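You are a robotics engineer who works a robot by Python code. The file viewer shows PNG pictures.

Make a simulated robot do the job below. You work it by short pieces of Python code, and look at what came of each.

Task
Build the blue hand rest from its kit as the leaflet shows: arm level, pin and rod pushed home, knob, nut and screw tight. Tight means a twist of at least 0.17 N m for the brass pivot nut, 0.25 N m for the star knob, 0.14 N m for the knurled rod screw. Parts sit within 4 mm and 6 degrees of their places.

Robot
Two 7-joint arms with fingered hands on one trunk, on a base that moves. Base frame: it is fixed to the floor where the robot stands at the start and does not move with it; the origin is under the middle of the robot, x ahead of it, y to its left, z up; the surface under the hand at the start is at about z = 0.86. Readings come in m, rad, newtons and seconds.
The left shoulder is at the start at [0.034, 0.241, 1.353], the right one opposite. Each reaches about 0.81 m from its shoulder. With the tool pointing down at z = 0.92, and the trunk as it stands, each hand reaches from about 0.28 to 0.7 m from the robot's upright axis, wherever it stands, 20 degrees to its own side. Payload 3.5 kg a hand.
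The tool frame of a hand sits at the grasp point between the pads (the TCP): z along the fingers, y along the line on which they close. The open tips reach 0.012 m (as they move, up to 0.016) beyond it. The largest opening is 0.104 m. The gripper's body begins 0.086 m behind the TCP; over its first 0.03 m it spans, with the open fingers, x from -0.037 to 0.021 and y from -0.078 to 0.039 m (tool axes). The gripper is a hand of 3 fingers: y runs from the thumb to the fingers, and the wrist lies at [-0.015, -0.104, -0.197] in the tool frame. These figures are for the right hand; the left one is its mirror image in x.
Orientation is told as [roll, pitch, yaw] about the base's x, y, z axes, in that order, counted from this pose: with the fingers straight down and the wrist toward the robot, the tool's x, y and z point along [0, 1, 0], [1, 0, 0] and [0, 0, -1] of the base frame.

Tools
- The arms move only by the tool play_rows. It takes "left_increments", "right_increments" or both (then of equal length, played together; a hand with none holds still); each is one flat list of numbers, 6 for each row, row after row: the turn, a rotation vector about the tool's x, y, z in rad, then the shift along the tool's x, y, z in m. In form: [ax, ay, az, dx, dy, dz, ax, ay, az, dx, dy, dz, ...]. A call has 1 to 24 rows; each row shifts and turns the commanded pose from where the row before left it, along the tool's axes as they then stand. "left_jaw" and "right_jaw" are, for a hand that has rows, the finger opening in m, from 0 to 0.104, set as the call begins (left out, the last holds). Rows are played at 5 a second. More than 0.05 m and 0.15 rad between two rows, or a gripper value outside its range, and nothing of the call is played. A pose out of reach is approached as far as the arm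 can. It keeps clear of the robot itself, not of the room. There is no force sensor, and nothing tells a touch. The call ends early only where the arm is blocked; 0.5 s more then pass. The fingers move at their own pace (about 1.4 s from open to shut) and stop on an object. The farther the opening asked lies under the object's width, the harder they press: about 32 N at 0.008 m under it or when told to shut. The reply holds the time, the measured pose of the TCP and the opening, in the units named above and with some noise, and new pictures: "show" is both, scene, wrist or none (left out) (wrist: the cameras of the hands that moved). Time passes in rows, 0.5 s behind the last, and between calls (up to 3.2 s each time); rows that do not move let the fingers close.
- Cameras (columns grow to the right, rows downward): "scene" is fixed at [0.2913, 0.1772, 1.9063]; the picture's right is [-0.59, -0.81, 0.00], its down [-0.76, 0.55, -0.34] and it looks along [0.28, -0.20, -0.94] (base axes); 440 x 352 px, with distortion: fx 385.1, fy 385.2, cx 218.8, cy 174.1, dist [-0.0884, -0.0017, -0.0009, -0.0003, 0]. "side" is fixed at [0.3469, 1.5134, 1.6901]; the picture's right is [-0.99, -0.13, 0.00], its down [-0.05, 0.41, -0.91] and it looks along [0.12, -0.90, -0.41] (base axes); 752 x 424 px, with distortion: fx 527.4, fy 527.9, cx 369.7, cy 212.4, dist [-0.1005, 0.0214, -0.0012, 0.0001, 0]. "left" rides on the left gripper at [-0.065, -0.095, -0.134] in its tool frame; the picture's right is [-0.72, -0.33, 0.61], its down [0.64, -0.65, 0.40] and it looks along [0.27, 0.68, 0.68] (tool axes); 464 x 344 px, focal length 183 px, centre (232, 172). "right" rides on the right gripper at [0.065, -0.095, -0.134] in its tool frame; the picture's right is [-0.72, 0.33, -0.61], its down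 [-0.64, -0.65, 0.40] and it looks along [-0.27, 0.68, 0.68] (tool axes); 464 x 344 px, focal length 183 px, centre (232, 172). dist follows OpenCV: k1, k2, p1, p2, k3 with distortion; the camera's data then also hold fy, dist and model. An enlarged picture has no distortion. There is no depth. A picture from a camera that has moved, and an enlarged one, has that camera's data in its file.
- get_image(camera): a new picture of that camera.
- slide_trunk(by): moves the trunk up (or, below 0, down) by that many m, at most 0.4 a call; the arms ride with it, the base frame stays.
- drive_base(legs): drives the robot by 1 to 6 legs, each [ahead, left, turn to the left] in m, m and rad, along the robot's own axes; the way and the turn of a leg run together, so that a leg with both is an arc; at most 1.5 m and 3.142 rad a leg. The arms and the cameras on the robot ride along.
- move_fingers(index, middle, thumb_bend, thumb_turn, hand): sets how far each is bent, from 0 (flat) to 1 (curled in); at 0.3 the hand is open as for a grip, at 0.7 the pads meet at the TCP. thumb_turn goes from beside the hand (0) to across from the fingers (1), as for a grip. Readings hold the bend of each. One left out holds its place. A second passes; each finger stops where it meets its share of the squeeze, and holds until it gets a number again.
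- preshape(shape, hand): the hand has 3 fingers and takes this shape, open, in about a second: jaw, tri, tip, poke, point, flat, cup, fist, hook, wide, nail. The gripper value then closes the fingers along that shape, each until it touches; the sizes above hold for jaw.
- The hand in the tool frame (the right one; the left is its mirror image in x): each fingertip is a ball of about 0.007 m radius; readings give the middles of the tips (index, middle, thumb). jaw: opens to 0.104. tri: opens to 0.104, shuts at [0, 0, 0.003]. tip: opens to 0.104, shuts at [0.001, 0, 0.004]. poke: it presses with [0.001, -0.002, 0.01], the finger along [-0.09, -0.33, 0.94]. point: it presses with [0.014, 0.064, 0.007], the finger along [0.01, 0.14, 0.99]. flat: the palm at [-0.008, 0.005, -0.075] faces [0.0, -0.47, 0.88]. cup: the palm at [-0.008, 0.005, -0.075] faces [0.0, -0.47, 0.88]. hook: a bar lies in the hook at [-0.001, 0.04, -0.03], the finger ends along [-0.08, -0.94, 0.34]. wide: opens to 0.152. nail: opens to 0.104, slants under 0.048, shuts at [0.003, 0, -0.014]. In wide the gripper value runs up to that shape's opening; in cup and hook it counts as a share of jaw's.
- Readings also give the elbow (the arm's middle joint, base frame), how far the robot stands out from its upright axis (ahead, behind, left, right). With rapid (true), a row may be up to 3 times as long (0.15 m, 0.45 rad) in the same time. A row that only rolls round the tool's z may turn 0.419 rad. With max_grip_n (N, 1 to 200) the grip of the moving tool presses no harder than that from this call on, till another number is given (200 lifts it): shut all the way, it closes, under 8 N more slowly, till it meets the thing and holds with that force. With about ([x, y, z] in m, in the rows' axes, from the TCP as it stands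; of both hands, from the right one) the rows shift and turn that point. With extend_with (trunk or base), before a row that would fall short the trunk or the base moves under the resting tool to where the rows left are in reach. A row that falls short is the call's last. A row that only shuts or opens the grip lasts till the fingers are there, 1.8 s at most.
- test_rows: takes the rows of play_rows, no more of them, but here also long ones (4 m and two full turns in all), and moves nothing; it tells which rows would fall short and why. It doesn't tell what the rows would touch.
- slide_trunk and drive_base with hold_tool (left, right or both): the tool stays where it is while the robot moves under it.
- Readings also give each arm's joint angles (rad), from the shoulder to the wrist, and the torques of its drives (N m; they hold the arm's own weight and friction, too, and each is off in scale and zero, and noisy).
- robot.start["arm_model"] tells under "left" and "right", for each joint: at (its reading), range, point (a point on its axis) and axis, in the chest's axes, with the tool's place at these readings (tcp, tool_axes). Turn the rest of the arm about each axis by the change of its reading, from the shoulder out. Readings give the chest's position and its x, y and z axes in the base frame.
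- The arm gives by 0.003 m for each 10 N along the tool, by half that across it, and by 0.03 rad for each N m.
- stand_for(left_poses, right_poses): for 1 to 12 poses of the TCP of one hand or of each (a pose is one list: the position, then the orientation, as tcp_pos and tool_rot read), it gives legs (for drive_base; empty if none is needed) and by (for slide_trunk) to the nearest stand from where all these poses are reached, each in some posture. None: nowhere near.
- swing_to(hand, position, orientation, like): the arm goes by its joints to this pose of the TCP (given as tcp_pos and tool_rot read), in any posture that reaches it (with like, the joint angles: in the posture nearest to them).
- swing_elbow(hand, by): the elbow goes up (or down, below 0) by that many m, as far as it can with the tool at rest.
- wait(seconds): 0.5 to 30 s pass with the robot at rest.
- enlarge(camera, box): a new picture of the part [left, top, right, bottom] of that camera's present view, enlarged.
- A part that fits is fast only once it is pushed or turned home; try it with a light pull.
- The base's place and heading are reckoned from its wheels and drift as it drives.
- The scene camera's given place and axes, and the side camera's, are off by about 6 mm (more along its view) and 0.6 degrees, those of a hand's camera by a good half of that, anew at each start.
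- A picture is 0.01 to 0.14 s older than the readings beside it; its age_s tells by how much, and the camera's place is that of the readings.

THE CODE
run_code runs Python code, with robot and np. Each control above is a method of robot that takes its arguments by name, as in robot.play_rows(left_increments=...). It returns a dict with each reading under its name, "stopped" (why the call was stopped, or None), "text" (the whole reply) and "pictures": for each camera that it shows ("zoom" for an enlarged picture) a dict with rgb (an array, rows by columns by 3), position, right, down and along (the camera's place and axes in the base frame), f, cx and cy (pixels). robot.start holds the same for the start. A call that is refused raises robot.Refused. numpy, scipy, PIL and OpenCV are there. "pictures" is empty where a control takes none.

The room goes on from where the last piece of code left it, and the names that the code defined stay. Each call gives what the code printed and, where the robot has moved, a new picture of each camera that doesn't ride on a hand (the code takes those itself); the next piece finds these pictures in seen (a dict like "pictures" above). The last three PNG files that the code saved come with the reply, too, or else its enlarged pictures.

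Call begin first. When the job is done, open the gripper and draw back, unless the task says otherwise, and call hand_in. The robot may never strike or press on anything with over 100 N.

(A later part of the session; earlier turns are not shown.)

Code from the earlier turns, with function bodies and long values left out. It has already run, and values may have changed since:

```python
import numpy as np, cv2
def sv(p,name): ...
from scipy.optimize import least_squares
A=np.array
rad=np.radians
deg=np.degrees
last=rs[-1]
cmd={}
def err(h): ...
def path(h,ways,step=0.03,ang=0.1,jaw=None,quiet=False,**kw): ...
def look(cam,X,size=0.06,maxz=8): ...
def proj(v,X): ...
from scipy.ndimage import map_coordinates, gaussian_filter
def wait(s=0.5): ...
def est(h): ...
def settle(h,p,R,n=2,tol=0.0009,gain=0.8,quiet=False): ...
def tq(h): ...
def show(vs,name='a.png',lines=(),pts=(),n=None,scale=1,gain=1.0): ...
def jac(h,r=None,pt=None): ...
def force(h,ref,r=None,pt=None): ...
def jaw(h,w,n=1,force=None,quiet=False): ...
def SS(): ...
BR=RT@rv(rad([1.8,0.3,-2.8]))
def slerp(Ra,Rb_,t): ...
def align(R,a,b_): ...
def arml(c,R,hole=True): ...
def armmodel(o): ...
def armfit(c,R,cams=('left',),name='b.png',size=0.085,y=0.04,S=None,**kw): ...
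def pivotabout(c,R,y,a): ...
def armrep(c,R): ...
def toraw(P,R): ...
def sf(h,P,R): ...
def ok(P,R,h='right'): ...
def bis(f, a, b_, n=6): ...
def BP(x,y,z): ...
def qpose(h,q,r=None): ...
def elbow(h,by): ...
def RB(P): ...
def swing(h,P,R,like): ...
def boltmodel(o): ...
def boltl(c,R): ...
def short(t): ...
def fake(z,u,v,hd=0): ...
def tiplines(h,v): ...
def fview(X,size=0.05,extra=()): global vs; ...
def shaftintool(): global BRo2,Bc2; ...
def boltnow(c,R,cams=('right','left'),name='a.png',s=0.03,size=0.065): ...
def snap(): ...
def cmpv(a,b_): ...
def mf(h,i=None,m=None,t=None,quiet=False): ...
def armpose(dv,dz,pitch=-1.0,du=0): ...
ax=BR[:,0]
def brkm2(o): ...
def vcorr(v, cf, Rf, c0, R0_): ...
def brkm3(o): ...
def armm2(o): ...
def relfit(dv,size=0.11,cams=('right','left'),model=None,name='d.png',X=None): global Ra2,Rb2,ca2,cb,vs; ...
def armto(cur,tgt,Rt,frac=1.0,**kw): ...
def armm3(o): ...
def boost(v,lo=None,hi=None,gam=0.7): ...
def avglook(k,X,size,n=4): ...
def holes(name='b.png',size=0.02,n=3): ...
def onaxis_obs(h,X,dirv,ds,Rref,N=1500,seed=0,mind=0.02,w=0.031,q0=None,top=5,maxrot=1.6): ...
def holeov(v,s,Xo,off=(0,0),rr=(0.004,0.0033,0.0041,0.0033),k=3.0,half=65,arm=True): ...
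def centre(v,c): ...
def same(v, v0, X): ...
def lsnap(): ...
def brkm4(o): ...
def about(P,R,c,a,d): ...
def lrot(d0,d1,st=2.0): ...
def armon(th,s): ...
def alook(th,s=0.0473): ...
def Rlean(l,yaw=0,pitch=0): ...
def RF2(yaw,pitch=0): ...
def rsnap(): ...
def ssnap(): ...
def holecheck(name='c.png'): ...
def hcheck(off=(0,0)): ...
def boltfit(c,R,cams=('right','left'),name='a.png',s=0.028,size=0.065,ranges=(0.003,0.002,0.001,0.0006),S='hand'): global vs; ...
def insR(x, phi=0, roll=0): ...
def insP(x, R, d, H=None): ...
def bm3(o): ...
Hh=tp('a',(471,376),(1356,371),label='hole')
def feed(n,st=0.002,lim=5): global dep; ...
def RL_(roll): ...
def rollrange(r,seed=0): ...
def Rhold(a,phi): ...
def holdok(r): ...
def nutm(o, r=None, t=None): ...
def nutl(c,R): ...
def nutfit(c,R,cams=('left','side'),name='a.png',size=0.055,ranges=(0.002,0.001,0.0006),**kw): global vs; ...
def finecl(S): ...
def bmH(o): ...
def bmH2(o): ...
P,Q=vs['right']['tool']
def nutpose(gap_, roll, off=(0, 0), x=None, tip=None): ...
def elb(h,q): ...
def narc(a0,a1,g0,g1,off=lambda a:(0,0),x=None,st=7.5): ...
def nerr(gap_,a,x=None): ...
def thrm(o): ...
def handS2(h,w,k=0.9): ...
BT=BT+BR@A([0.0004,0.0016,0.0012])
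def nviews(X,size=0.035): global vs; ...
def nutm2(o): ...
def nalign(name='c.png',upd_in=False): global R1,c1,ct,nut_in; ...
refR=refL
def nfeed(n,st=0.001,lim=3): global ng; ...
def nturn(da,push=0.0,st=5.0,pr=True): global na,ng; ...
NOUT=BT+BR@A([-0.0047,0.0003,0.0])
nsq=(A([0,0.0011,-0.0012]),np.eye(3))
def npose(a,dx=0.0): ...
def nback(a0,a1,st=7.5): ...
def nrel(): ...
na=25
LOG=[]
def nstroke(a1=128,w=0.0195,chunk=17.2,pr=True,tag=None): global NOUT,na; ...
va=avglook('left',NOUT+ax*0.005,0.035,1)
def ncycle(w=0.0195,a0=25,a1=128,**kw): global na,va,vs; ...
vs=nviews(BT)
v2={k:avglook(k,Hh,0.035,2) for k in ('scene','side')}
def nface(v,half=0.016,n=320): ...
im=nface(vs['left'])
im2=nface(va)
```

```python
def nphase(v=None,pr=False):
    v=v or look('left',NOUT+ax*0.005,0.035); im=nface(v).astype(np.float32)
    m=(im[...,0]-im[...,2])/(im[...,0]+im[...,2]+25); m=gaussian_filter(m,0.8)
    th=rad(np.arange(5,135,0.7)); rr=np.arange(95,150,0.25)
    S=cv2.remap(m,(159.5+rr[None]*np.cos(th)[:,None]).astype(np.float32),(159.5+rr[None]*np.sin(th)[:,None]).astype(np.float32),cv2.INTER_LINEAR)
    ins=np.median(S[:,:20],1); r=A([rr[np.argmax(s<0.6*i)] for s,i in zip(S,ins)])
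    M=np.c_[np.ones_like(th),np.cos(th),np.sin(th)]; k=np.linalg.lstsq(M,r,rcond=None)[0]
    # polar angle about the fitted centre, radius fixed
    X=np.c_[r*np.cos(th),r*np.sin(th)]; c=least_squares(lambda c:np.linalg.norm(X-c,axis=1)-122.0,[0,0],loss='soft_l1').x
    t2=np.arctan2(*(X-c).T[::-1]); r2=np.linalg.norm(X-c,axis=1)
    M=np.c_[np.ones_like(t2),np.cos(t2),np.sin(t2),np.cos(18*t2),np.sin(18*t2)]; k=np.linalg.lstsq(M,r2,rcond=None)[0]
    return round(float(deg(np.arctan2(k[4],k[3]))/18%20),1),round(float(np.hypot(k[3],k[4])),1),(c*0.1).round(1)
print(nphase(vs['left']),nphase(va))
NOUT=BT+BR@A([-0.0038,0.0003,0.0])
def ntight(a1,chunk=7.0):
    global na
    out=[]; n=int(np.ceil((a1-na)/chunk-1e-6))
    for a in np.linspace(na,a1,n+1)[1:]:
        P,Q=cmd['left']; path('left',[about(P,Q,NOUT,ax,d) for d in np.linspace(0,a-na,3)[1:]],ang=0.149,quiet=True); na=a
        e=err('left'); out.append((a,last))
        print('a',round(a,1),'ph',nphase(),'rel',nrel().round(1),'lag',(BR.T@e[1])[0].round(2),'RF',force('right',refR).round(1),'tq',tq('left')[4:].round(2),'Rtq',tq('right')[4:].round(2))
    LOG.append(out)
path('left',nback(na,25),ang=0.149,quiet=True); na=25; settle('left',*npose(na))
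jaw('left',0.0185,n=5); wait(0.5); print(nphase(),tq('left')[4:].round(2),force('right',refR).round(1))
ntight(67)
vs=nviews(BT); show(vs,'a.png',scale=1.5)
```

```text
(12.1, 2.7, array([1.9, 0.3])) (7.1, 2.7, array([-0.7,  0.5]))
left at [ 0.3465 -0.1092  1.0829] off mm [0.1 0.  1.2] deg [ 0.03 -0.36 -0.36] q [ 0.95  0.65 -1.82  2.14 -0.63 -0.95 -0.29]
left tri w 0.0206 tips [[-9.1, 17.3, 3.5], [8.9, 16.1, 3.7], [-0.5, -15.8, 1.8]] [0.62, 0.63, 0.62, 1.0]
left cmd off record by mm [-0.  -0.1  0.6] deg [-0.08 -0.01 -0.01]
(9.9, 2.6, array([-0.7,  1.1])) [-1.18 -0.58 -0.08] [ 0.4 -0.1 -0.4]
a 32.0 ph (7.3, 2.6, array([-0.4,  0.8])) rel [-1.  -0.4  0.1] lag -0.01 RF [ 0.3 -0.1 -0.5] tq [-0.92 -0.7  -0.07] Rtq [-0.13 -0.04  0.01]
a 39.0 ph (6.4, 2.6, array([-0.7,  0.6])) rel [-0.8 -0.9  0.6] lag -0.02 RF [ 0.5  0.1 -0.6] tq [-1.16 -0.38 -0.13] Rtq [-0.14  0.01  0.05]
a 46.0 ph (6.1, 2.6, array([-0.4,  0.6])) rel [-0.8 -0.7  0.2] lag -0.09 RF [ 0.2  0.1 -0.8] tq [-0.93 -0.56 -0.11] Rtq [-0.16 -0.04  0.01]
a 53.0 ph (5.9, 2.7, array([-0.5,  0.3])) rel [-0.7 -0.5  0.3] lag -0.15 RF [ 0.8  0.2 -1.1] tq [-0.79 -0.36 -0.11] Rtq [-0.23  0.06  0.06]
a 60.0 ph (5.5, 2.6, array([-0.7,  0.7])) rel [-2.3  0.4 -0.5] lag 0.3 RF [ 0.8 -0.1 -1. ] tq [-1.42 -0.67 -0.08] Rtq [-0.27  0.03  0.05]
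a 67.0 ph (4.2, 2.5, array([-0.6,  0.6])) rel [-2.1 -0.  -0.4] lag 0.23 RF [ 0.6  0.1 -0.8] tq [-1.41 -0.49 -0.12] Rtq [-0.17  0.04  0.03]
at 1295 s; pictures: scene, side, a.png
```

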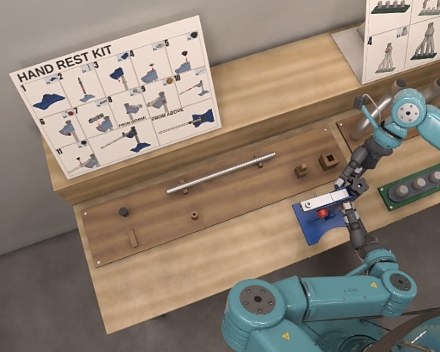

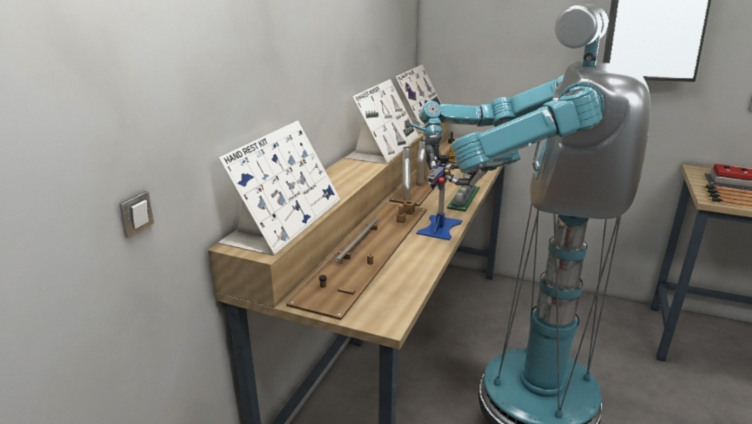

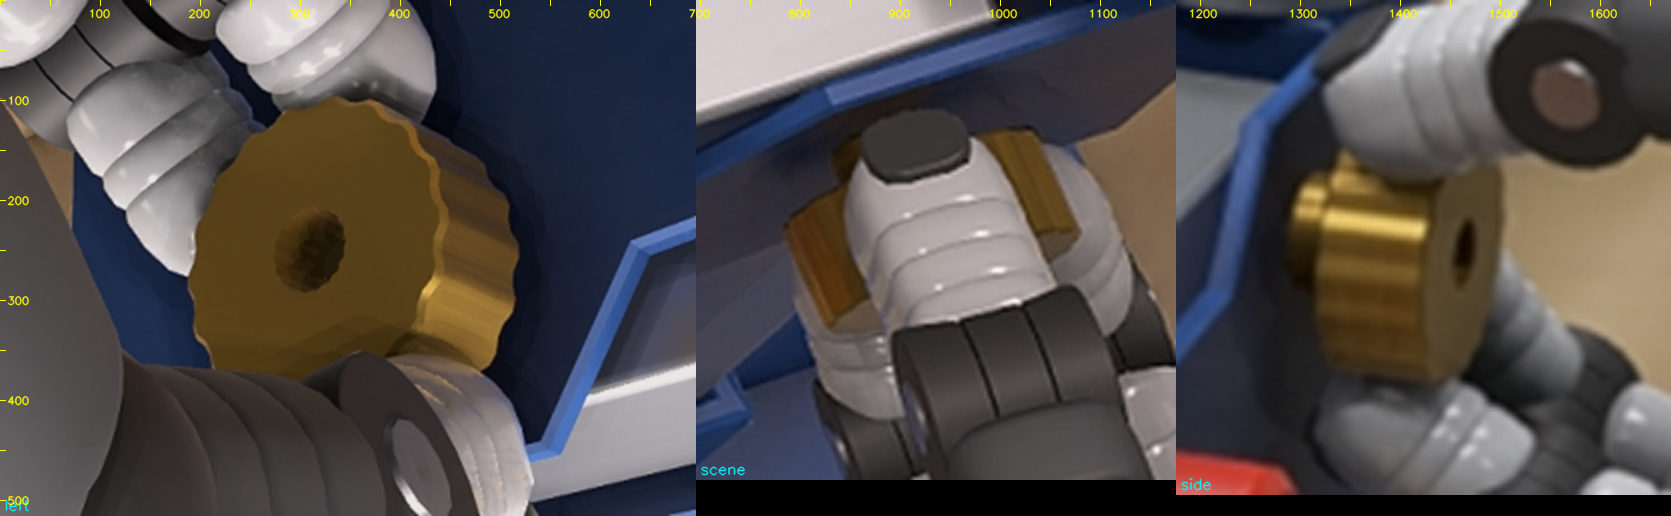

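```python
def ntight(a1,chunk=7.0):
    global na
    out=[]; n=int(np.ceil((a1-na)/chunk-1e-6))
    for a in np.linspace(na,a1,n+1)[1:]:
        P0,Q0=cmd['left']; P,Q=est('left'); d=npose(na)[0]-P; d=d*0.4 if np.linalg.norm(d)>0.001 else d*0
        path('left',[about(P0+d*t,Q0,NOUT,ax,(a-na)*t) for t in (0.5,1)],ang=0.149,quiet=True); na=a
        e=err('left'); out.append((a,last))
        print('a',round(a,1),'ph',nphase(),'rel',nrel().round(1),'lag',(BR.T@e[1])[0].round(2),'RF',force('right',refR).round(1),'tq',tq('left')[4:].round(2),'Rtq',tq('right')[4:].round(2))
    LOG.append(out)
ntight(109)
vs=nviews(BT); show(vs,'a.png',scale=1.5)
```

```text
a 74.0 ph (4.2, 2.6, array([-0.3,  0.5])) rel [-1.9  0.6 -0.5] lag 0.1 RF [ 0.2 -0.3 -0.2] tq [-1.16 -0.62 -0.13] Rtq [-0.08 -0.04 -0.02]
a 81.0 ph (3.0, 2.5, array([-0.1, -0.1])) rel [-0.4  0.1  0.9] lag 0.09 RF [ 0.2 -0.1 -0.9] tq [-0.87 -0.99 -0.05] Rtq [-0.2  -0.1   0.06]
a 88.0 ph (2.3, 2.5, array([0. , 0.2])) rel [-0.2  0.2  0.1] lag -0.2 RF [ 0.3 -0.1 -0.5] tq [-1.15 -0.88 -0.03] Rtq [-0.12 -0.04  0.02]
a 95.0 ph (2.0, 2.6, array([0.3, 0.2])) rel [-0.3  0.5  0.1] lag -0.07 RF [ 0.2 -0.1 -0.7] tq [-0.87 -1.01 -0.07] Rtq [-0.15 -0.07  0.01]
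a 102.0 ph (2.5, 2.5, array([0.4, 0. ])) rel [-0.1  0.5  0.3] lag 0.09 RF [ 0.2 -0.3 -0.4] tq [-1.26 -1.21 -0.08] Rtq [-0.13 -0.08  0.03]
a 109.0 ph (1.4, 2.4, array([ 0.2, -0. ])) rel [-0.4  0.2 -0.6] lag 0.08 RF [-0.1 -0.  -0.4] tq [-1.24 -1.17 -0.12] Rtq [-0.05 -0.1   0.03]
at 1300 s; pictures: scene, side, a.png
```

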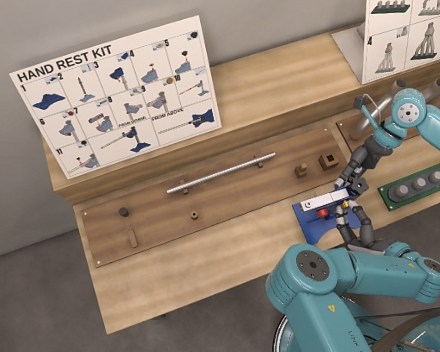

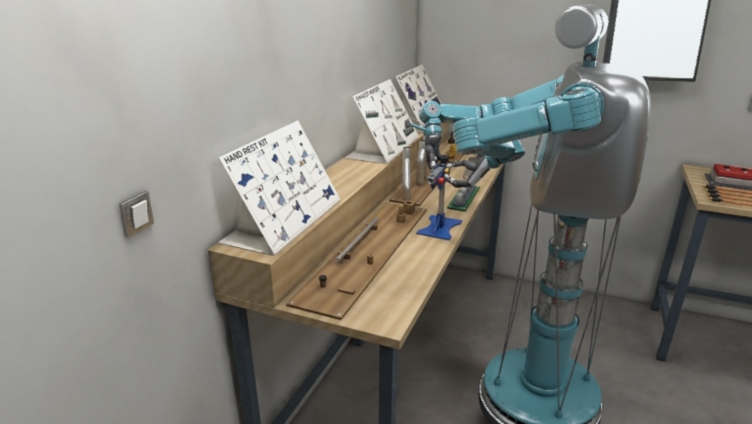

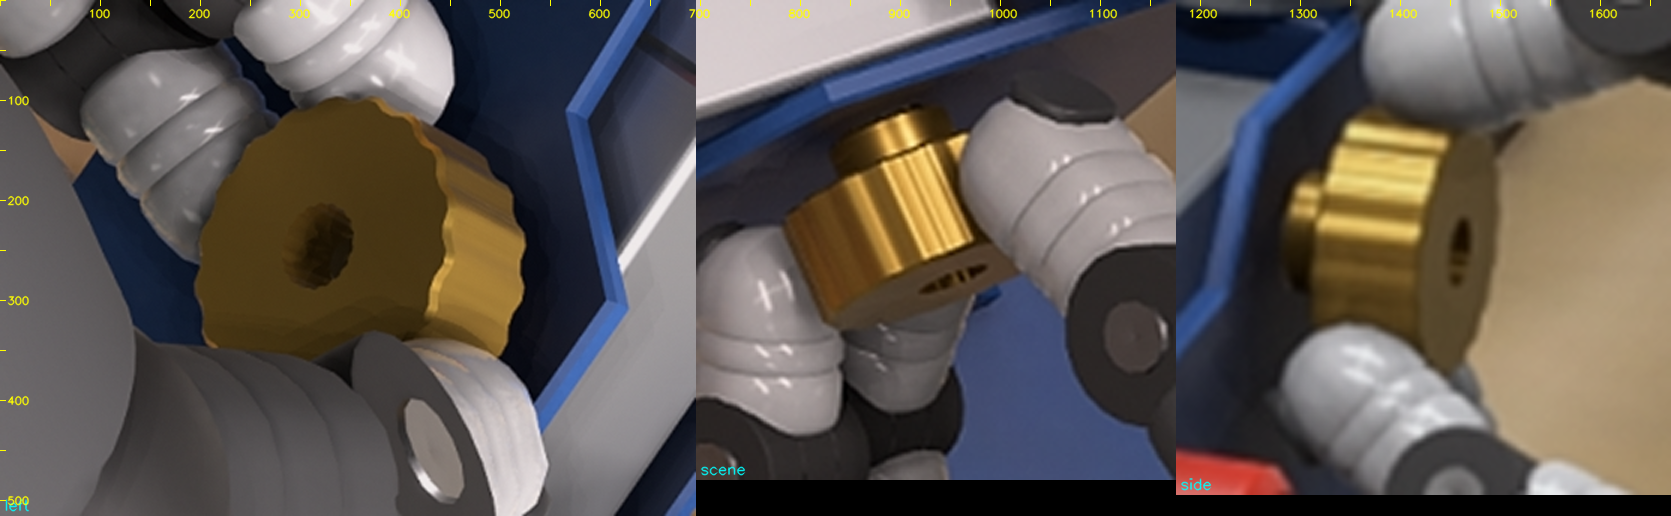

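```python
ntight(130)
def nregrip(w=0.0185,a0=25):
    global na
    jaw('left',0.032,n=4,quiet=True); print('open ph',nphase())
    path('left',nback(na,a0),ang=0.149,quiet=True); na=a0; settle('left',*npose(na),quiet=True); print('back ph',nphase())
    jaw('left',w,n=5,quiet=True); wait(0.5); print('grip',nphase(),tq('left')[4:].round(2),force('right',refR).round(1),last['left_bend'])
nregrip()
ntight(60)
vs=nviews(BT); show(vs,'a.png',scale=1.5)
```

```text
a 116.0 ph (1.5, 2.5, array([ 0.5, -0.2])) rel [-0.1  0.1 -0.9] lag -0.15 RF [-0.3 -0.1 -0.5] tq [-0.82 -1.14  0.  ] Rtq [-0.08 -0.17  0.  ]
a 123.0 ph (1.5, 2.6, array([ 0.9, -0.5])) rel [ 0.3 -0.2 -0.5] lag -0.16 RF [-0.  -0.1 -0.5] tq [-0.94 -1.16 -0.03] Rtq [-0.1  -0.1   0.02]
a 130.0 ph (1.1, 2.5, array([ 0.7, -0.6])) rel [-0.1 -0.1 -0.1] lag -0.06 RF [-0.1  0.1 -0.8] tq [-0.79 -1.13 -0.05] Rtq [-0.11 -0.11  0.02]
open ph (19.3, 2.5, array([1.2, 0.1]))
back ph (2.2, 2.7, array([-0.9,  1.3]))
grip (2.0, 2.6, array([-0.9,  0.6])) [-1.   -0.19 -0.07] [ 0.4  0.2 -0.8] [0.62, 0.63, 0.61, 1.0]
a 32.0 ph (17.4, 2.6, array([-0.8,  0.2])) rel [-0.6 -1.  -0.7] lag 0.07 RF [ 0.3  0.2 -0.7] tq [-0.67 -0.14 -0.05] Rtq [-0.1   0.    0.01]
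a 39.0 ph (14.0, 2.6, array([-0.5,  0.6])) rel [0.3 0.3 0.2] lag 0.29 RF [ 1.5  0.1 -1.1] tq [-0.93 -0.28 -0.1 ] Rtq [-0.32  0.18  0.08]
a 46.0 ph (13.4, 2.7, array([-0.5, -0.3])) rel [0.2 0.7 1.4] lag 0.05 RF [ 1.1 -0.  -0.9] tq [-0.96 -0.4  -0.09] Rtq [-0.27  0.08  0.08]
a 53.0 ph (11.0, 2.7, array([-0.5,  0. ])) rel [-0.   0.5  0.2] lag 0.22 RF [ 0.1 -0.2 -0.8] tq [-0.86 -0.75 -0.04] Rtq [-0.19 -0.11  0.02]
a 60.0 ph (8.6, 2.8, array([-0.5, -0.2])) rel [-0.9 -0.4 -0.5] lag 0.15 RF [-0.6 -0.2 -0.2] tq [-1.13 -0.42 -0.11] Rtq [ 0.01 -0.2  -0.03]
at 1316 s; pictures: scene, side, a.png
```

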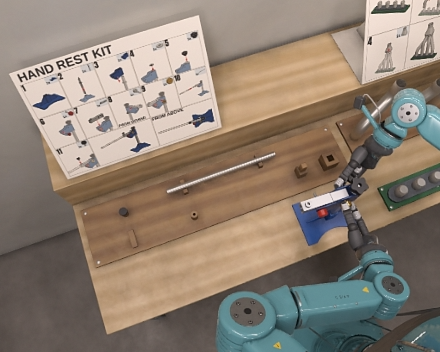

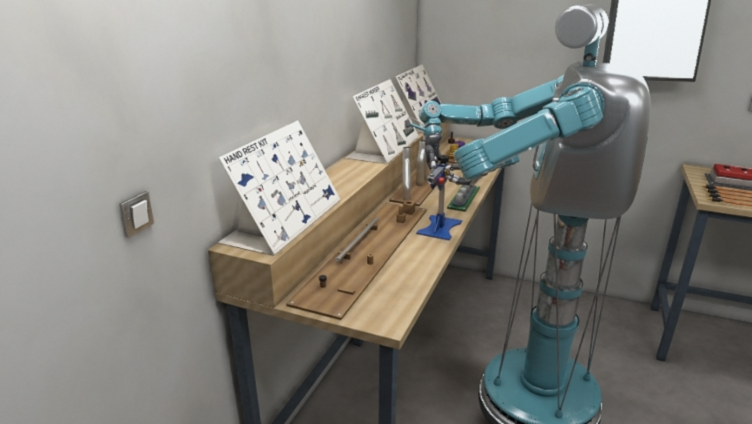

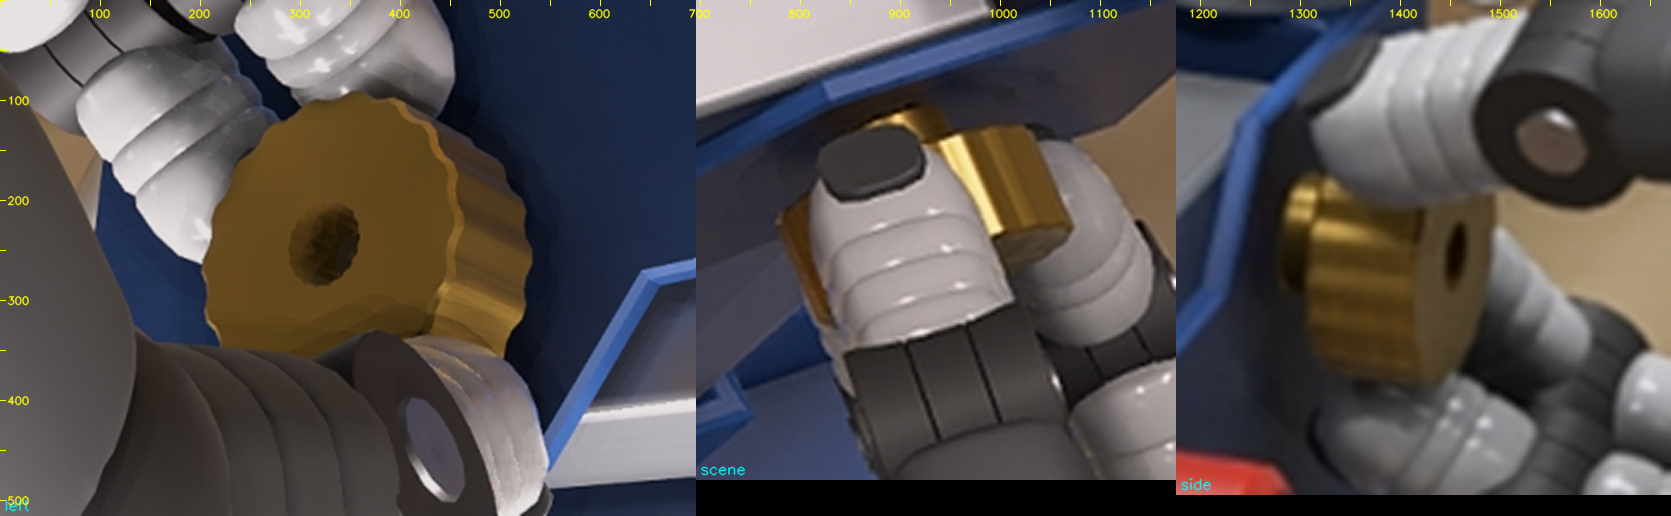

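```python
Bq=[(a,A(r['left_joint torques'])) for L in LOG[:6] for a,r in L]
Ba=A([b[0] for b in Bq]); Bt=A([b[1] for b in Bq]); PF=np.polyfit(Ba,Bt,2); print('resid',np.std(Bt-A([np.polyval(PF,a) for a in Ba]),0).round(2),len(Ba))
J=jac('left'); P,Q=est('left'); print('J tool\n',np.c_[J[:,:3]@Q,J[:,3:]@Q].round(3))
def ntw(a,rs):
    t=np.mean([A(r['left_joint torques']) for r in rs],0); d=t-np.polyval(PF,a); J=jac('left',rs[-1],NOUT+ax*0.005); Q=est('left')[1]
    s=np.std(Bt-A([np.polyval(PF,a) for a in Ba]),0)
    Jt=np.c_[J[:,:3]@Q,J[:,3:]@Q]
    x=np.linalg.lstsq(np.r_[Jt/s[:,None],np.diag([1/5]*3+[1/0.1,1/0.1,1/2.0])],np.r_[d/s,np.zeros(6)],rcond=None)[0]
    return x[:3].round(1),x[3:].round(2),round(d[6]/Jt[6,5],2)
print([ntw(a,[r])[1][2] for a,r in LOG[-1]])
jaw('left',0.013,n=5); wait(0.5); print('grip',nphase(),ntw(na,[last]),force('right',refR).round(1),last['left_bend'])
def ntight(a1,chunk=5.0,lim=0.4):
    global na
    out=[]; n=int(np.ceil((a1-na)/chunk-1e-6))
    for a in np.linspace(na,a1,n+1)[1:]:
        P0,Q0=cmd['left']
        path('left',[about(P0,Q0,NOUT,ax,(a-na)*t) for t in (0.5,1)],ang=0.149,quiet=True); na=a
        e=err('left'); out.append((a,last)); tw=ntw(a,[last])
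        print('a',round(a,1),'ph',nphase(),'rel',nrel().round(1),'lag',(BR.T@e[1])[0].round(2),'RF',force('right',refR).round(1),'W',tw)
        if tw[1][2]>lim: break
    LOG.append(out)
ntight(80)
vs=nviews(BT); show(vs,'a.png',scale=1.5)
```

```text
Traceback (most recent call last):
  File "code326", line 1, in <module>
    Bq=[(a,A(r['left_joint torques'])) for L in LOG[:6] for a,r in L]
                                                            ^^^
ValueError: too many values to unpack (expected 2)
at 1316 s; pictures: none, as the robot has not moved
```

```python
NLOG=[L for L in LOG if isinstance(L,list) and len(L) and isinstance(L[0],tuple)]
LOG=[L for L in LOG if not (isinstance(L,list) and len(L) and isinstance(L[0],tuple))]
print(len(NLOG),[ (round(L[0][0]),round(L[-1][0])) for L in NLOG], len(LOG))
Bq=[(a,A(r['left_joint torques'])) for L in NLOG[:6] for a,r in L]
Ba=A([b[0] for b in Bq]); Bt=A([b[1] for b in Bq]); PF=np.polyfit(Ba,Bt,2); print('resid',np.std(Bt-A([np.polyval(PF,a) for a in Ba]),0).round(2),len(Ba))
J=jac('left'); P,Q=est('left'); print('J tool\n',np.c_[J[:,:3]@Q,J[:,3:]@Q].round(3))
def ntw(a,rs):
    t=np.mean([A(r['left_joint torques']) for r in rs],0); d=t-np.polyval(PF,a); J=jac('left',rs[-1],NOUT+ax*0.005); Q=est('left')[1]
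    s=np.std(Bt-A([np.polyval(PF,a) for a in Ba]),0)
    Jt=np.c_[J[:,:3]@Q,J[:,3:]@Q]
    x=np.linalg.lstsq(np.r_[Jt/s[:,None],np.diag([1/5]*3+[1/0.1,1/0.1,1/2.0])],np.r_[d/s,np.zeros(6)],rcond=None)[0]
    return x[:3].round(1),x[3:].round(2),round(float(d[6]/Jt[6,5]),2)
print([float(ntw(a,[r])[1][2]) for a,r in NLOG[-1]])
```

```text
7 [(42, 128), (42, 128), (42, 128), (32, 67), (74, 109), (116, 130), (32, 60)] 63
resid [0.4  0.39 0.26 0.33 0.24 0.18 0.03] 33
J tool
 [[ 0.182 -0.35   0.293  0.864  0.5    0.061]
 [-0.476 -0.166  0.158  0.424 -0.786  0.451]
 [ 0.226 -0.266  0.22   0.629 -0.103 -0.771]
 [ 0.259 -0.008 -0.283 -0.604  0.559 -0.568]
 [-0.143  0.147 -0.088 -0.759 -0.621  0.196]
 [ 0.171  0.131 -0.057 -0.629  0.622 -0.466]
 [-0.035  0.012 -0.009 -0.002 -0.601 -0.799]]
[0.03, 0.01, 0.02, -0.0, -0.01]
at 1316 s; pictures: none, as the robot has not moved
```

```python
jaw('left',0.013,n=5); wait(0.5); print('grip',nphase(),ntw(na,[last]),force('right',refR).round(1),last['left_bend'])
def ntight(a1,chunk=5.0,lim=0.4):
    global na
    out=[]; n=int(np.ceil((a1-na)/chunk-1e-6))
    for a in np.linspace(na,a1,n+1)[1:]:
        P0,Q0=cmd['left']
        path('left',[about(P0,Q0,NOUT,ax,(a-na)*t) for t in (0.5,1)],ang=0.149,quiet=True); na=a
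        e=err('left'); out.append((a,last)); tw=ntw(a,[last])
        print('a',round(a,1),'ph',nphase(),'rel',nrel().round(1),'lag',(BR.T@e[1])[0].round(2),'RF',force('right',refR).round(1),'W',tw)
        if tw[1][2]>lim: break
    NLOG.append(out)
ntight(85)
vs=nviews(BT); show(vs,'a.png',scale=1.5)
```

```text
left tri w 0.0174 tips [[-8.8, 15.2, 3.5], [9.4, 15.4, 4.0], [0.1, -16.0, 3.1]] [0.63, 0.64, 0.63, 1.0]
grip (9.4, 2.8, array([-0.2, -0.1])) (array([1. , 1.2, 0.9]), array([-0.01,  0.03, -0.04]), 0.02) [-0.6  0.2 -0.7] [0.63, 0.64, 0.63, 1.0]
a 65.0 ph (9.6, 2.7, array([-0.2,  0.2])) rel [-0.6 -0.4 -0. ] lag -0.15 RF [ 0.   0.2 -0.8] W (array([0.3, 1.3, 0.3]), array([-0.02,  0.04, -0.04]), -0.01)
a 70.0 ph (10.8, 2.7, array([0.1, 0.3])) rel [-0.5 -0.3  0. ] lag -0.16 RF [-0.3 -0.1 -0.7] W (array([-1. ,  0.5, -0.1]), array([-0.  ,  0.03, -0.05]), -0.09)
a 75.0 ph (11.5, 2.7, array([ 0. , -0.3])) rel [-0.8 -0.5 -0.1] lag -0.35 RF [-0.6  0.1 -0.8] W (array([0.5, 1.6, 1.1]), array([ 0.01,  0.01, -0.04]), -0.02)
a 80.0 ph (11.5, 2.8, array([0.2, 0.1])) rel [ 0.2  0.4 -2. ] lag -0.24 RF [-1.6 -0.4 -0.2] W (array([-0.3,  0.6,  1.5]), array([ 0., -0.,  0.]), -0.01)
a 85.0 ph (11.3, 2.7, array([0.4, 0.2])) rel [ 0.2  0.6 -1.3] lag 0.14 RF [-1.2 -0.3 -0.4] W (array([-0.4,  0.5,  1.6]), array([ 0.  , -0.01, -0.  ]), -0.02)
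at 1322 s; pictures: scene, side, a.png
```

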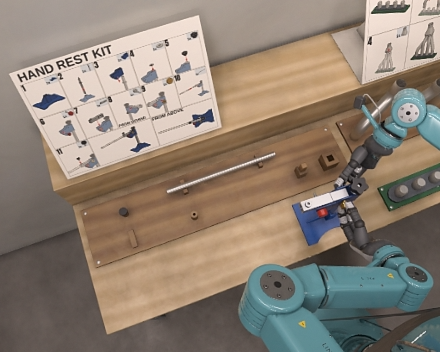

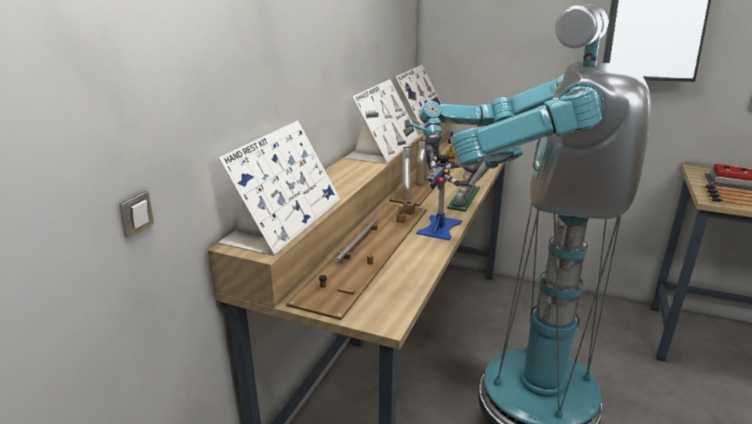

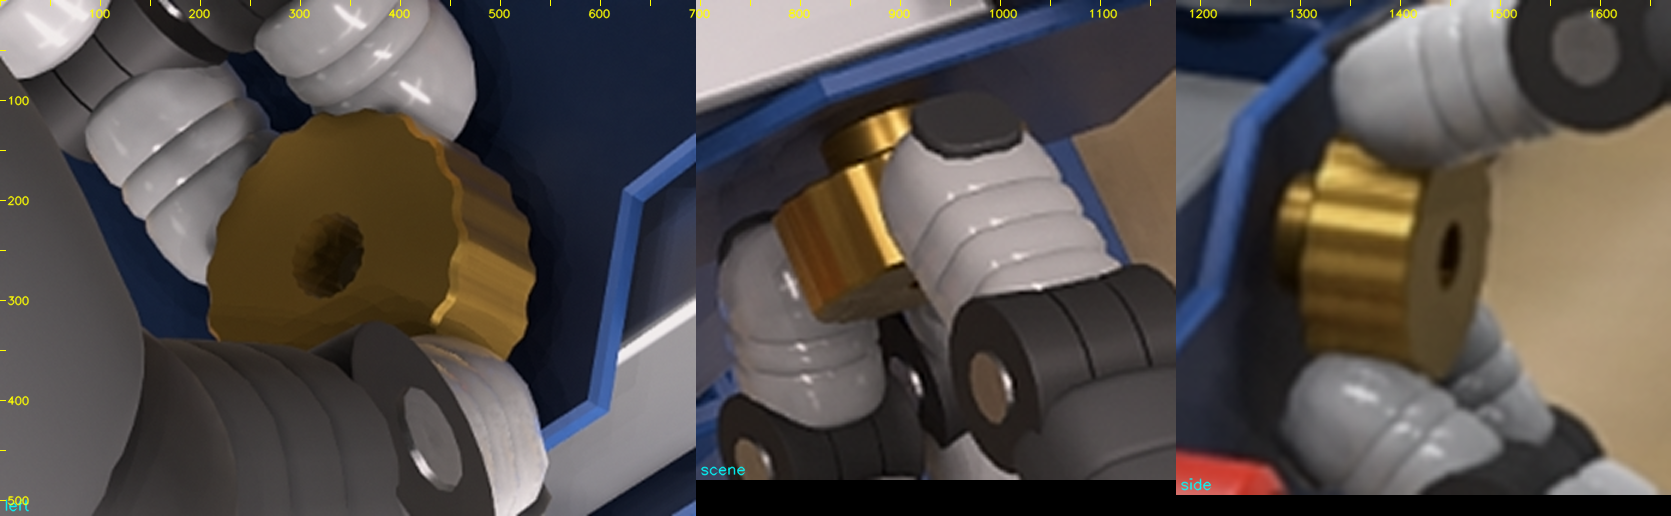

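```python
def ntight(a1,chunk=5.0,lim=0.4):
    global na
    out=[]; n=int(np.ceil((a1-na)/chunk-1e-6))
    for a in np.linspace(na,a1,n+1)[1:]:
        P0,Q0=cmd['left']; f=force('right',refR)-A([0.2,0.1,-0.6]); d=ax*np.clip(f[0]*0.00025,-0.0005,0.0005)
        path('left',[about(P0+d*t,Q0,NOUT,ax,(a-na)*t) for t in (0.5,1)],ang=0.149,quiet=True); na=a
        e=err('left'); out.append((a,last)); tw=ntw(a,[last])
        print('a',round(a,1),'ph',nphase(),'rel',nrel().round(1),'lag',(BR.T@e[1])[0].round(2),'RF',force('right',refR).round(1),'W',tw)
        if tw[1][2]>lim: break
    NLOG.append(out)
ntight(130,chunk=7.5)
vs=nviews(BT); vs['right']=avglook('right',Hh,0.03,2); show(vs,'a.png',scale=1.25)
```

```text
a 92.5 ph (10.9, 2.6, array([ 0.2, -0. ])) rel [-0.3  0.3 -1.6] lag -0.07 RF [-1.2 -0.  -0.5] W (array([0.7, 0.9, 1.4]), array([ 0.02, -0.01,  0.01]), 0.03)
a 100.0 ph (11.9, 2.6, array([ 0.4, -0.2])) rel [-0.5  1.3  0.1] lag -0.0 RF [-0.   0.1 -0.7] W (array([ 0.7,  0.3, -1.4]), array([ 0.  ,  0.  , -0.05]), -0.04)
a 107.5 ph (12.0, 2.6, array([ 0.3, -0.4])) rel [-0.3  0.8  0.6] lag 0.17 RF [ 0.5  0.3 -1. ] W (array([ 1.3,  0.7, -1.4]), array([-0.02,  0.  ,  0.03]), 0.07)
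a 115.0 ph (12.9, 2.6, array([0.7, 0.1])) rel [-0.1  0.6 -0.2] lag -0.22 RF [ 0.3  0.2 -0.9] W (array([ 0.5, -1. , -0.6]), array([ 0.02, -0.01, -0.05]), -0.03)
a 122.5 ph (11.4, 2.5, array([0.3, 0.1])) rel [-0.6  0.6 -0.1] lag -0.27 RF [ 0.1  0.1 -0.9] W (array([-0.1, -0.1, -0.9]), array([0.  , 0.  , 0.01]), -0.0)
a 130.0 ph (10.2, 2.5, array([-0.1, -0.4])) rel [-0.4  0.3 -0. ] lag -0.2 RF [ 0.5  0.2 -1. ] W (array([1.9, 1.1, 0.1]), array([ 0.02, -0.01,  0.12]), 0.18)
at 1327 s; pictures: scene, side, a.png
```

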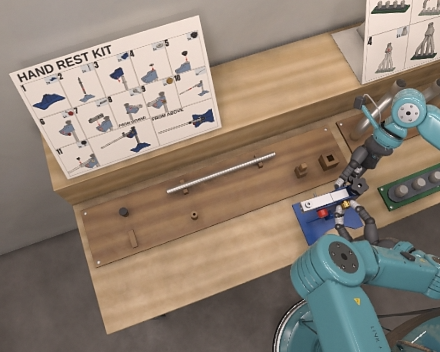

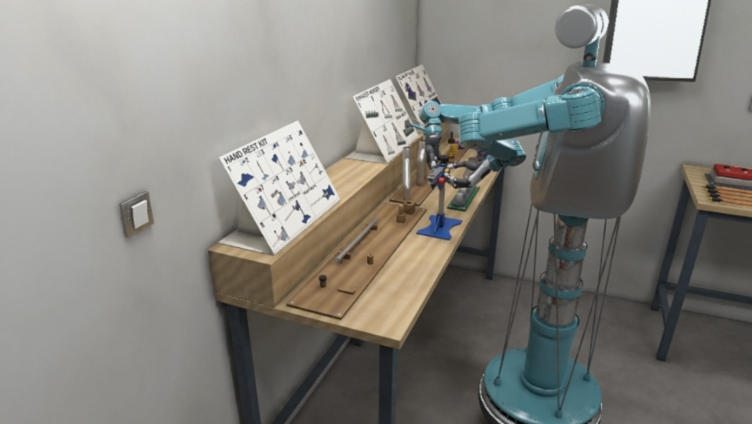

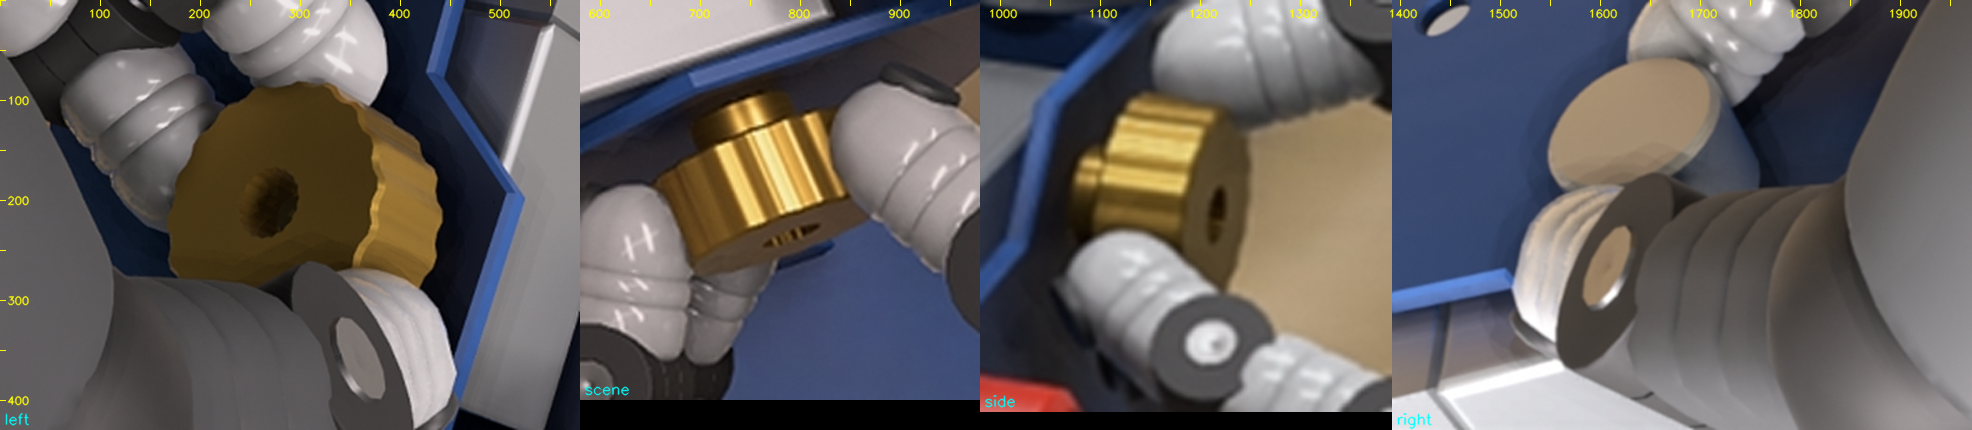

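```python
nregrip(0.012,40)
print(ntw(na,[last]))
ntight(70,chunk=5,lim=0.3)
vs=nviews(BT); vs['right']=avglook('right',Hh,0.03,2); show(vs,'a.png',scale=1.25)
```

```text
open ph (7.6, 2.8, array([ 0. , -0.7]))
back ph (15.7, 2.6, array([ 0.6, -0.1]))
grip (16.1, 2.1, array([0.6, 0.7])) [-0.79  0.02 -0.02] [ 0.4  0.  -0.9] [0.63, 0.63, 0.64, 1.0]
(array([-0.5,  1.6, -0.4]), array([-0.02,  0.02, -0.05]), -0.08)
a 45.0 ph (15.8, 2.3, array([0.8, 0.8])) rel [ 0.2 -0.4  0.7] lag 0.21 RF [ 0.5  0.1 -1.1] W (array([0. , 2.2, 0.2]), array([0.  , 0.02, 0.01]), -0.01)
a 50.0 ph (16.1, 2.3, array([0.7, 0.8])) rel [ 0.1 -0.   0.6] lag -0.27 RF [ 0.5 -0.1 -1.1] W (array([-0.1,  0.9, -0.2]), array([-0.01,  0.03,  0.05]), 0.05)
a 55.0 ph (16.2, 2.4, array([0.7, 0.9])) rel [-0.3  0.4  0.6] lag 0.0 RF [ 0.6  0.1 -1. ] W (array([ 0.7,  1.3, -0. ]), array([ 0.02,  0.03, -0.  ]), 0.04)
a 60.0 ph (16.5, 2.3, array([0.8, 0.8])) rel [0.2 0.2 1. ] lag -0.3 RF [ 0.8 -0.  -1. ] W (array([-0.3,  1.3, -0.8]), array([-0.  ,  0.03, -0.01]), -0.03)
a 65.0 ph (18.0, 2.1, array([1.2, 0.9])) rel [0.7 0.7 0.6] lag -0.2 RF [ 0.5 -0.1 -1. ] W (array([-1.2,  1.4, -0.2]), array([0.02, 0.  , 0.03]), -0.04)
a 70.0 ph (18.6, 2.1, array([1.3, 1.1])) rel [0.3 0.5 0. ] lag -0.27 RF [-0.1 -0.4 -0.5] W (array([-1. ,  1.2,  1.5]), array([-0.01,  0.03,  0.01]), -0.01)
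at 1339 s; pictures: scene, side, a.png
```

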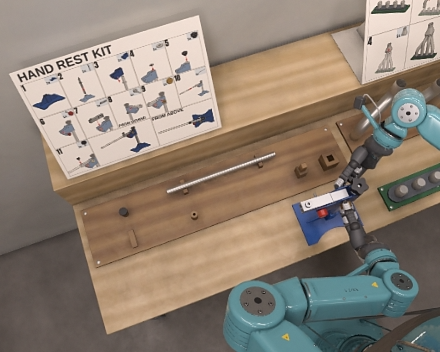

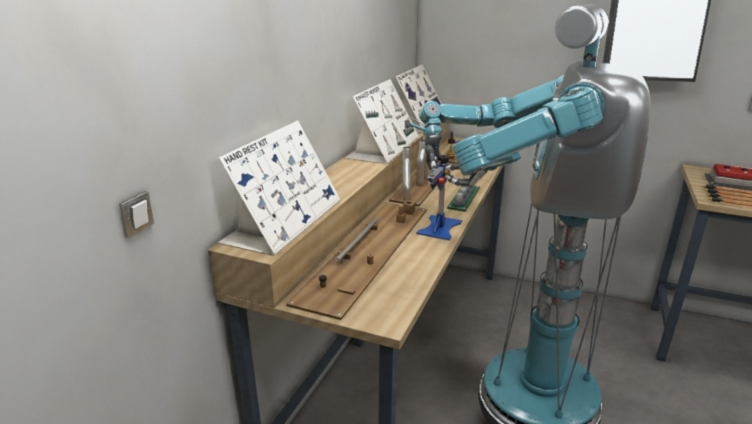

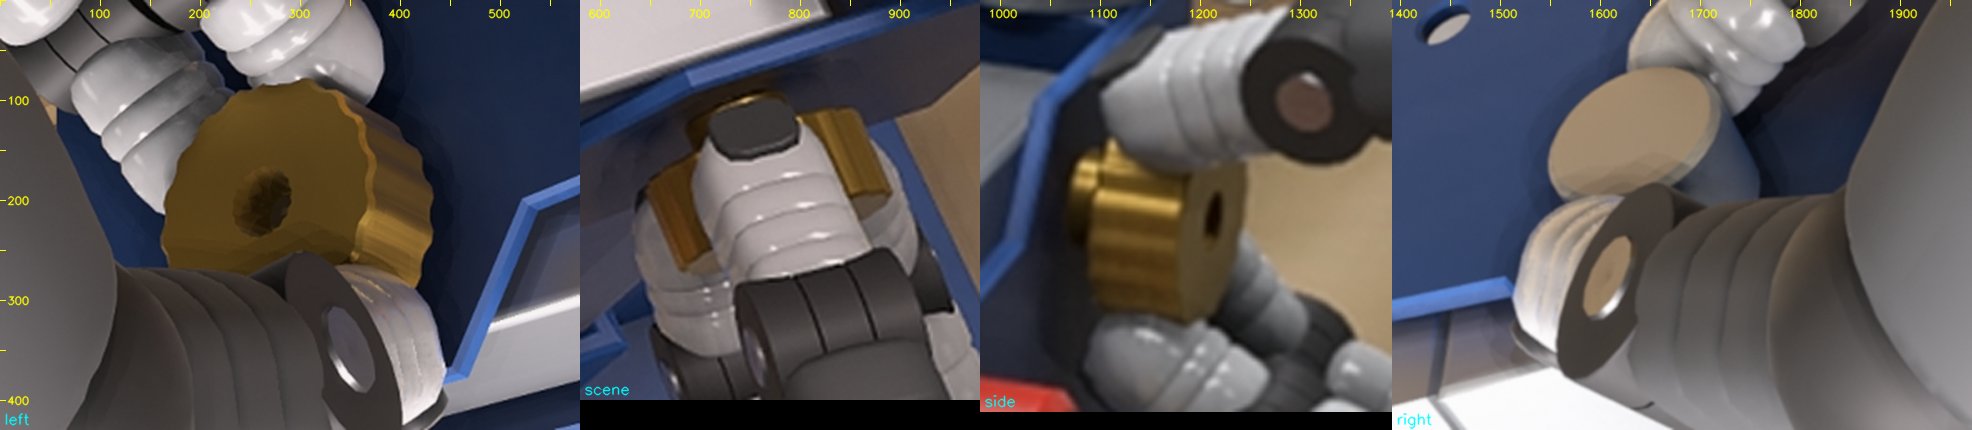

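```python
ntight(130,chunk=7.5,lim=0.3)
vs=nviews(BT); vs['right']=avglook('right',Hh,0.03,2); show(vs,'a.png',scale=1.25)
```

```text
a 77.5 ph (18.9, 2.1, array([1.4, 1.1])) rel [ 0.1  0.7 -0.4] lag -0.32 RF [-0.5 -0.5 -0.7] W (array([-0.7,  1.6,  1.2]), array([-0.01,  0.  ,  0.02]), -0.02)
a 85.0 ph (19.0, 1.9, array([1.3, 0.9])) rel [0.2 0.9 0. ] lag 0.09 RF [ 0.5 -0.  -0.8] W (array([-0.1,  0.8, -1.1]), array([ 0.02,  0.02, -0.06]), -0.07)
a 92.5 ph (18.8, 2.3, array([1.5, 0.4])) rel [0.7 0.1 0.1] lag -0.25 RF [ 0.3  0.2 -1. ] W (array([-0.3,  1.6, -0.4]), array([0.  , 0.04, 0.03]), 0.02)
a 100.0 ph (18.9, 2.4, array([1.7, 0.3])) rel [ 0.8 -0.1  0.1] lag 0.01 RF [ 0.  -0.4 -0.8] W (array([-1. ,  1.6,  0.1]), array([-0.01, -0.02,  0.04]), -0.04)
a 107.5 ph (19.0, 2.3, array([1.6, 0.3])) rel [ 0.9 -0.1  0. ] lag -0.04 RF [ 0.1 -0.3 -0.6] W (array([-0.9,  1.9,  0.2]), array([0.01, 0.02, 0.04]), -0.01)
a 115.0 ph (20.0, 2.3, array([1.9, 0.1])) rel [1.1 0.3 0.4] lag 0.14 RF [ 0.6 -0.2 -1.1] W (array([-1.9,  1.9, -2.2]), array([ 0.02, -0.  ,  0.08]), -0.06)
a 122.5 ph (19.8, 2.3, array([1.8, 0.3])) rel [ 1.4  1.7 -0.5] lag 0.03 RF [ 0.3 -0.3 -0.5] W (array([ 0.3,  1.2, -0.9]), array([ 0.01, -0.01,  0.08]), 0.06)
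a 130.0 ph (19.2, 2.2, array([1.6, 0.2])) rel [1.1 1.2 0.6] lag -0.08 RF [ 0.4  0.  -0.9] W (array([ 1. ,  1.3, -0.8]), array([-0.02, -0.  ,  0.07]), 0.09)
at 1345 s; pictures: scene, side, a.png
```

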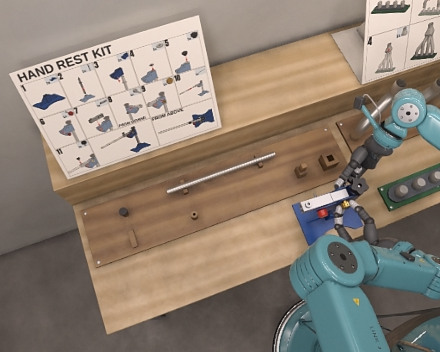

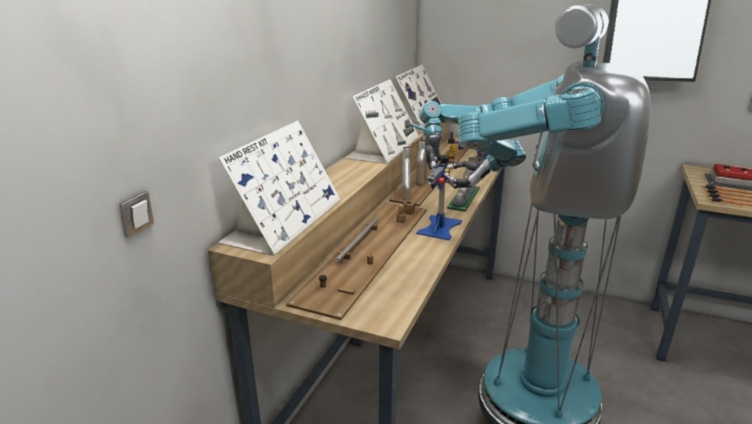

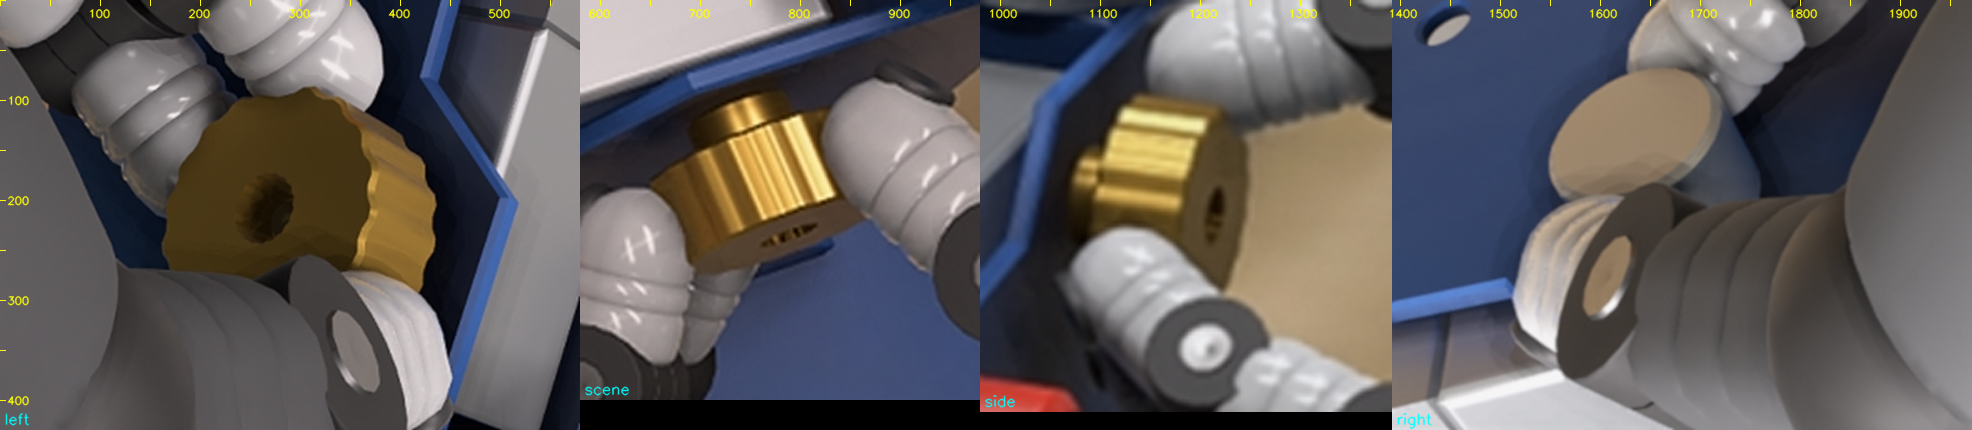

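```python
nregrip(0.012,40)
print(ntw(na,[last]))
ntight(100,chunk=7.5,lim=0.25)
vs=nviews(BT); vs['right']=avglook('right',Hh,0.03,2); show(vs,'a.png',scale=1.25)
```

```text
open ph (17.9, 2.7, array([ 1.6, -0.2]))
back ph (6.0, 2.6, array([0.3, 1.6]))
grip (15.6, 8.7, array([0.6, 2.6])) [-0.84  0.15 -0.06] [ 0.9  0.2 -1.1] [0.63, 0.64, 0.62, 1.0]
(array([ 0.2,  1.4, -1.4]), array([-0.02,  0.02, -0.02]), -0.03)
a 47.5 ph (6.6, 2.5, array([0.8, 2.2])) rel [ 0.  -0.1 -1.1] lag -0.16 RF [ 0.8  0.4 -1.7] W (array([-1.9,  3.9,  0.1]), array([0.  , 0.01, 0.06]), -0.07)
a 55.0 ph (9.0, 2.2, array([1. , 1.7])) rel [ 0.3 -0.7 -0.3] lag 0.24 RF [ 1.6  0.3 -1.7] W (array([-1.2,  4.1, -1.8]), array([-0.03, -0.01,  0.07]), -0.08)
a 62.5 ph (9.2, 2.2, array([1.1, 1.5])) rel [ 0.8 -1.1 -0.1] lag -0.09 RF [ 1.3  0.1 -1.4] W (array([-1.2,  5.6, -0.8]), array([-0.02, -0.  ,  0.06]), -0.09)
a 70.0 ph (8.5, 2.4, array([1.3, 1.6])) rel [-1.  -0.1 -0.4] lag 0.09 RF [ 0.6  0.2 -1.2] W (array([ 0.2,  2. , -1.8]), array([-0.02,  0.01,  0.02]), -0.01)
a 77.5 ph (8.5, 2.4, array([1.3, 1.8])) rel [-1.2  0.5 -1. ] lag 0.26 RF [ 0.2  0.2 -1.1] W (array([ 0.2,  1.3, -1.7]), array([-0.01,  0.08, -0.08]), -0.05)
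a 85.0 ph (8.2, 2.6, array([1.4, 1.8])) rel [-0.2 -0.3 -2.2] lag 0.1 RF [-1.  -0.5 -0.5] W (array([0.5, 5.6, 2.6]), array([-0.01, -0.01,  0.04]), -0.0)
a 92.5 ph (8.9, 2.3, array([1.5, 1.5])) rel [-0.2 -0.2 -1.4] lag -0.11 RF [-0.1 -0.2 -0.7] W (array([-0.6,  5.7,  0.3]), array([ 0.  , -0.01,  0.06]), -0.06)
a 100.0 ph (12.6, 2.3, array([1.2, 1.4])) rel [-0.1  0.1 -1.8] lag 0.3 RF [-0.1 -0.3 -0.8] W (array([-1.3,  4.6,  0.1]), array([-0.03, -0.03,  0.07]), -0.08)
at 1358 s; pictures: scene, side, a.png
```

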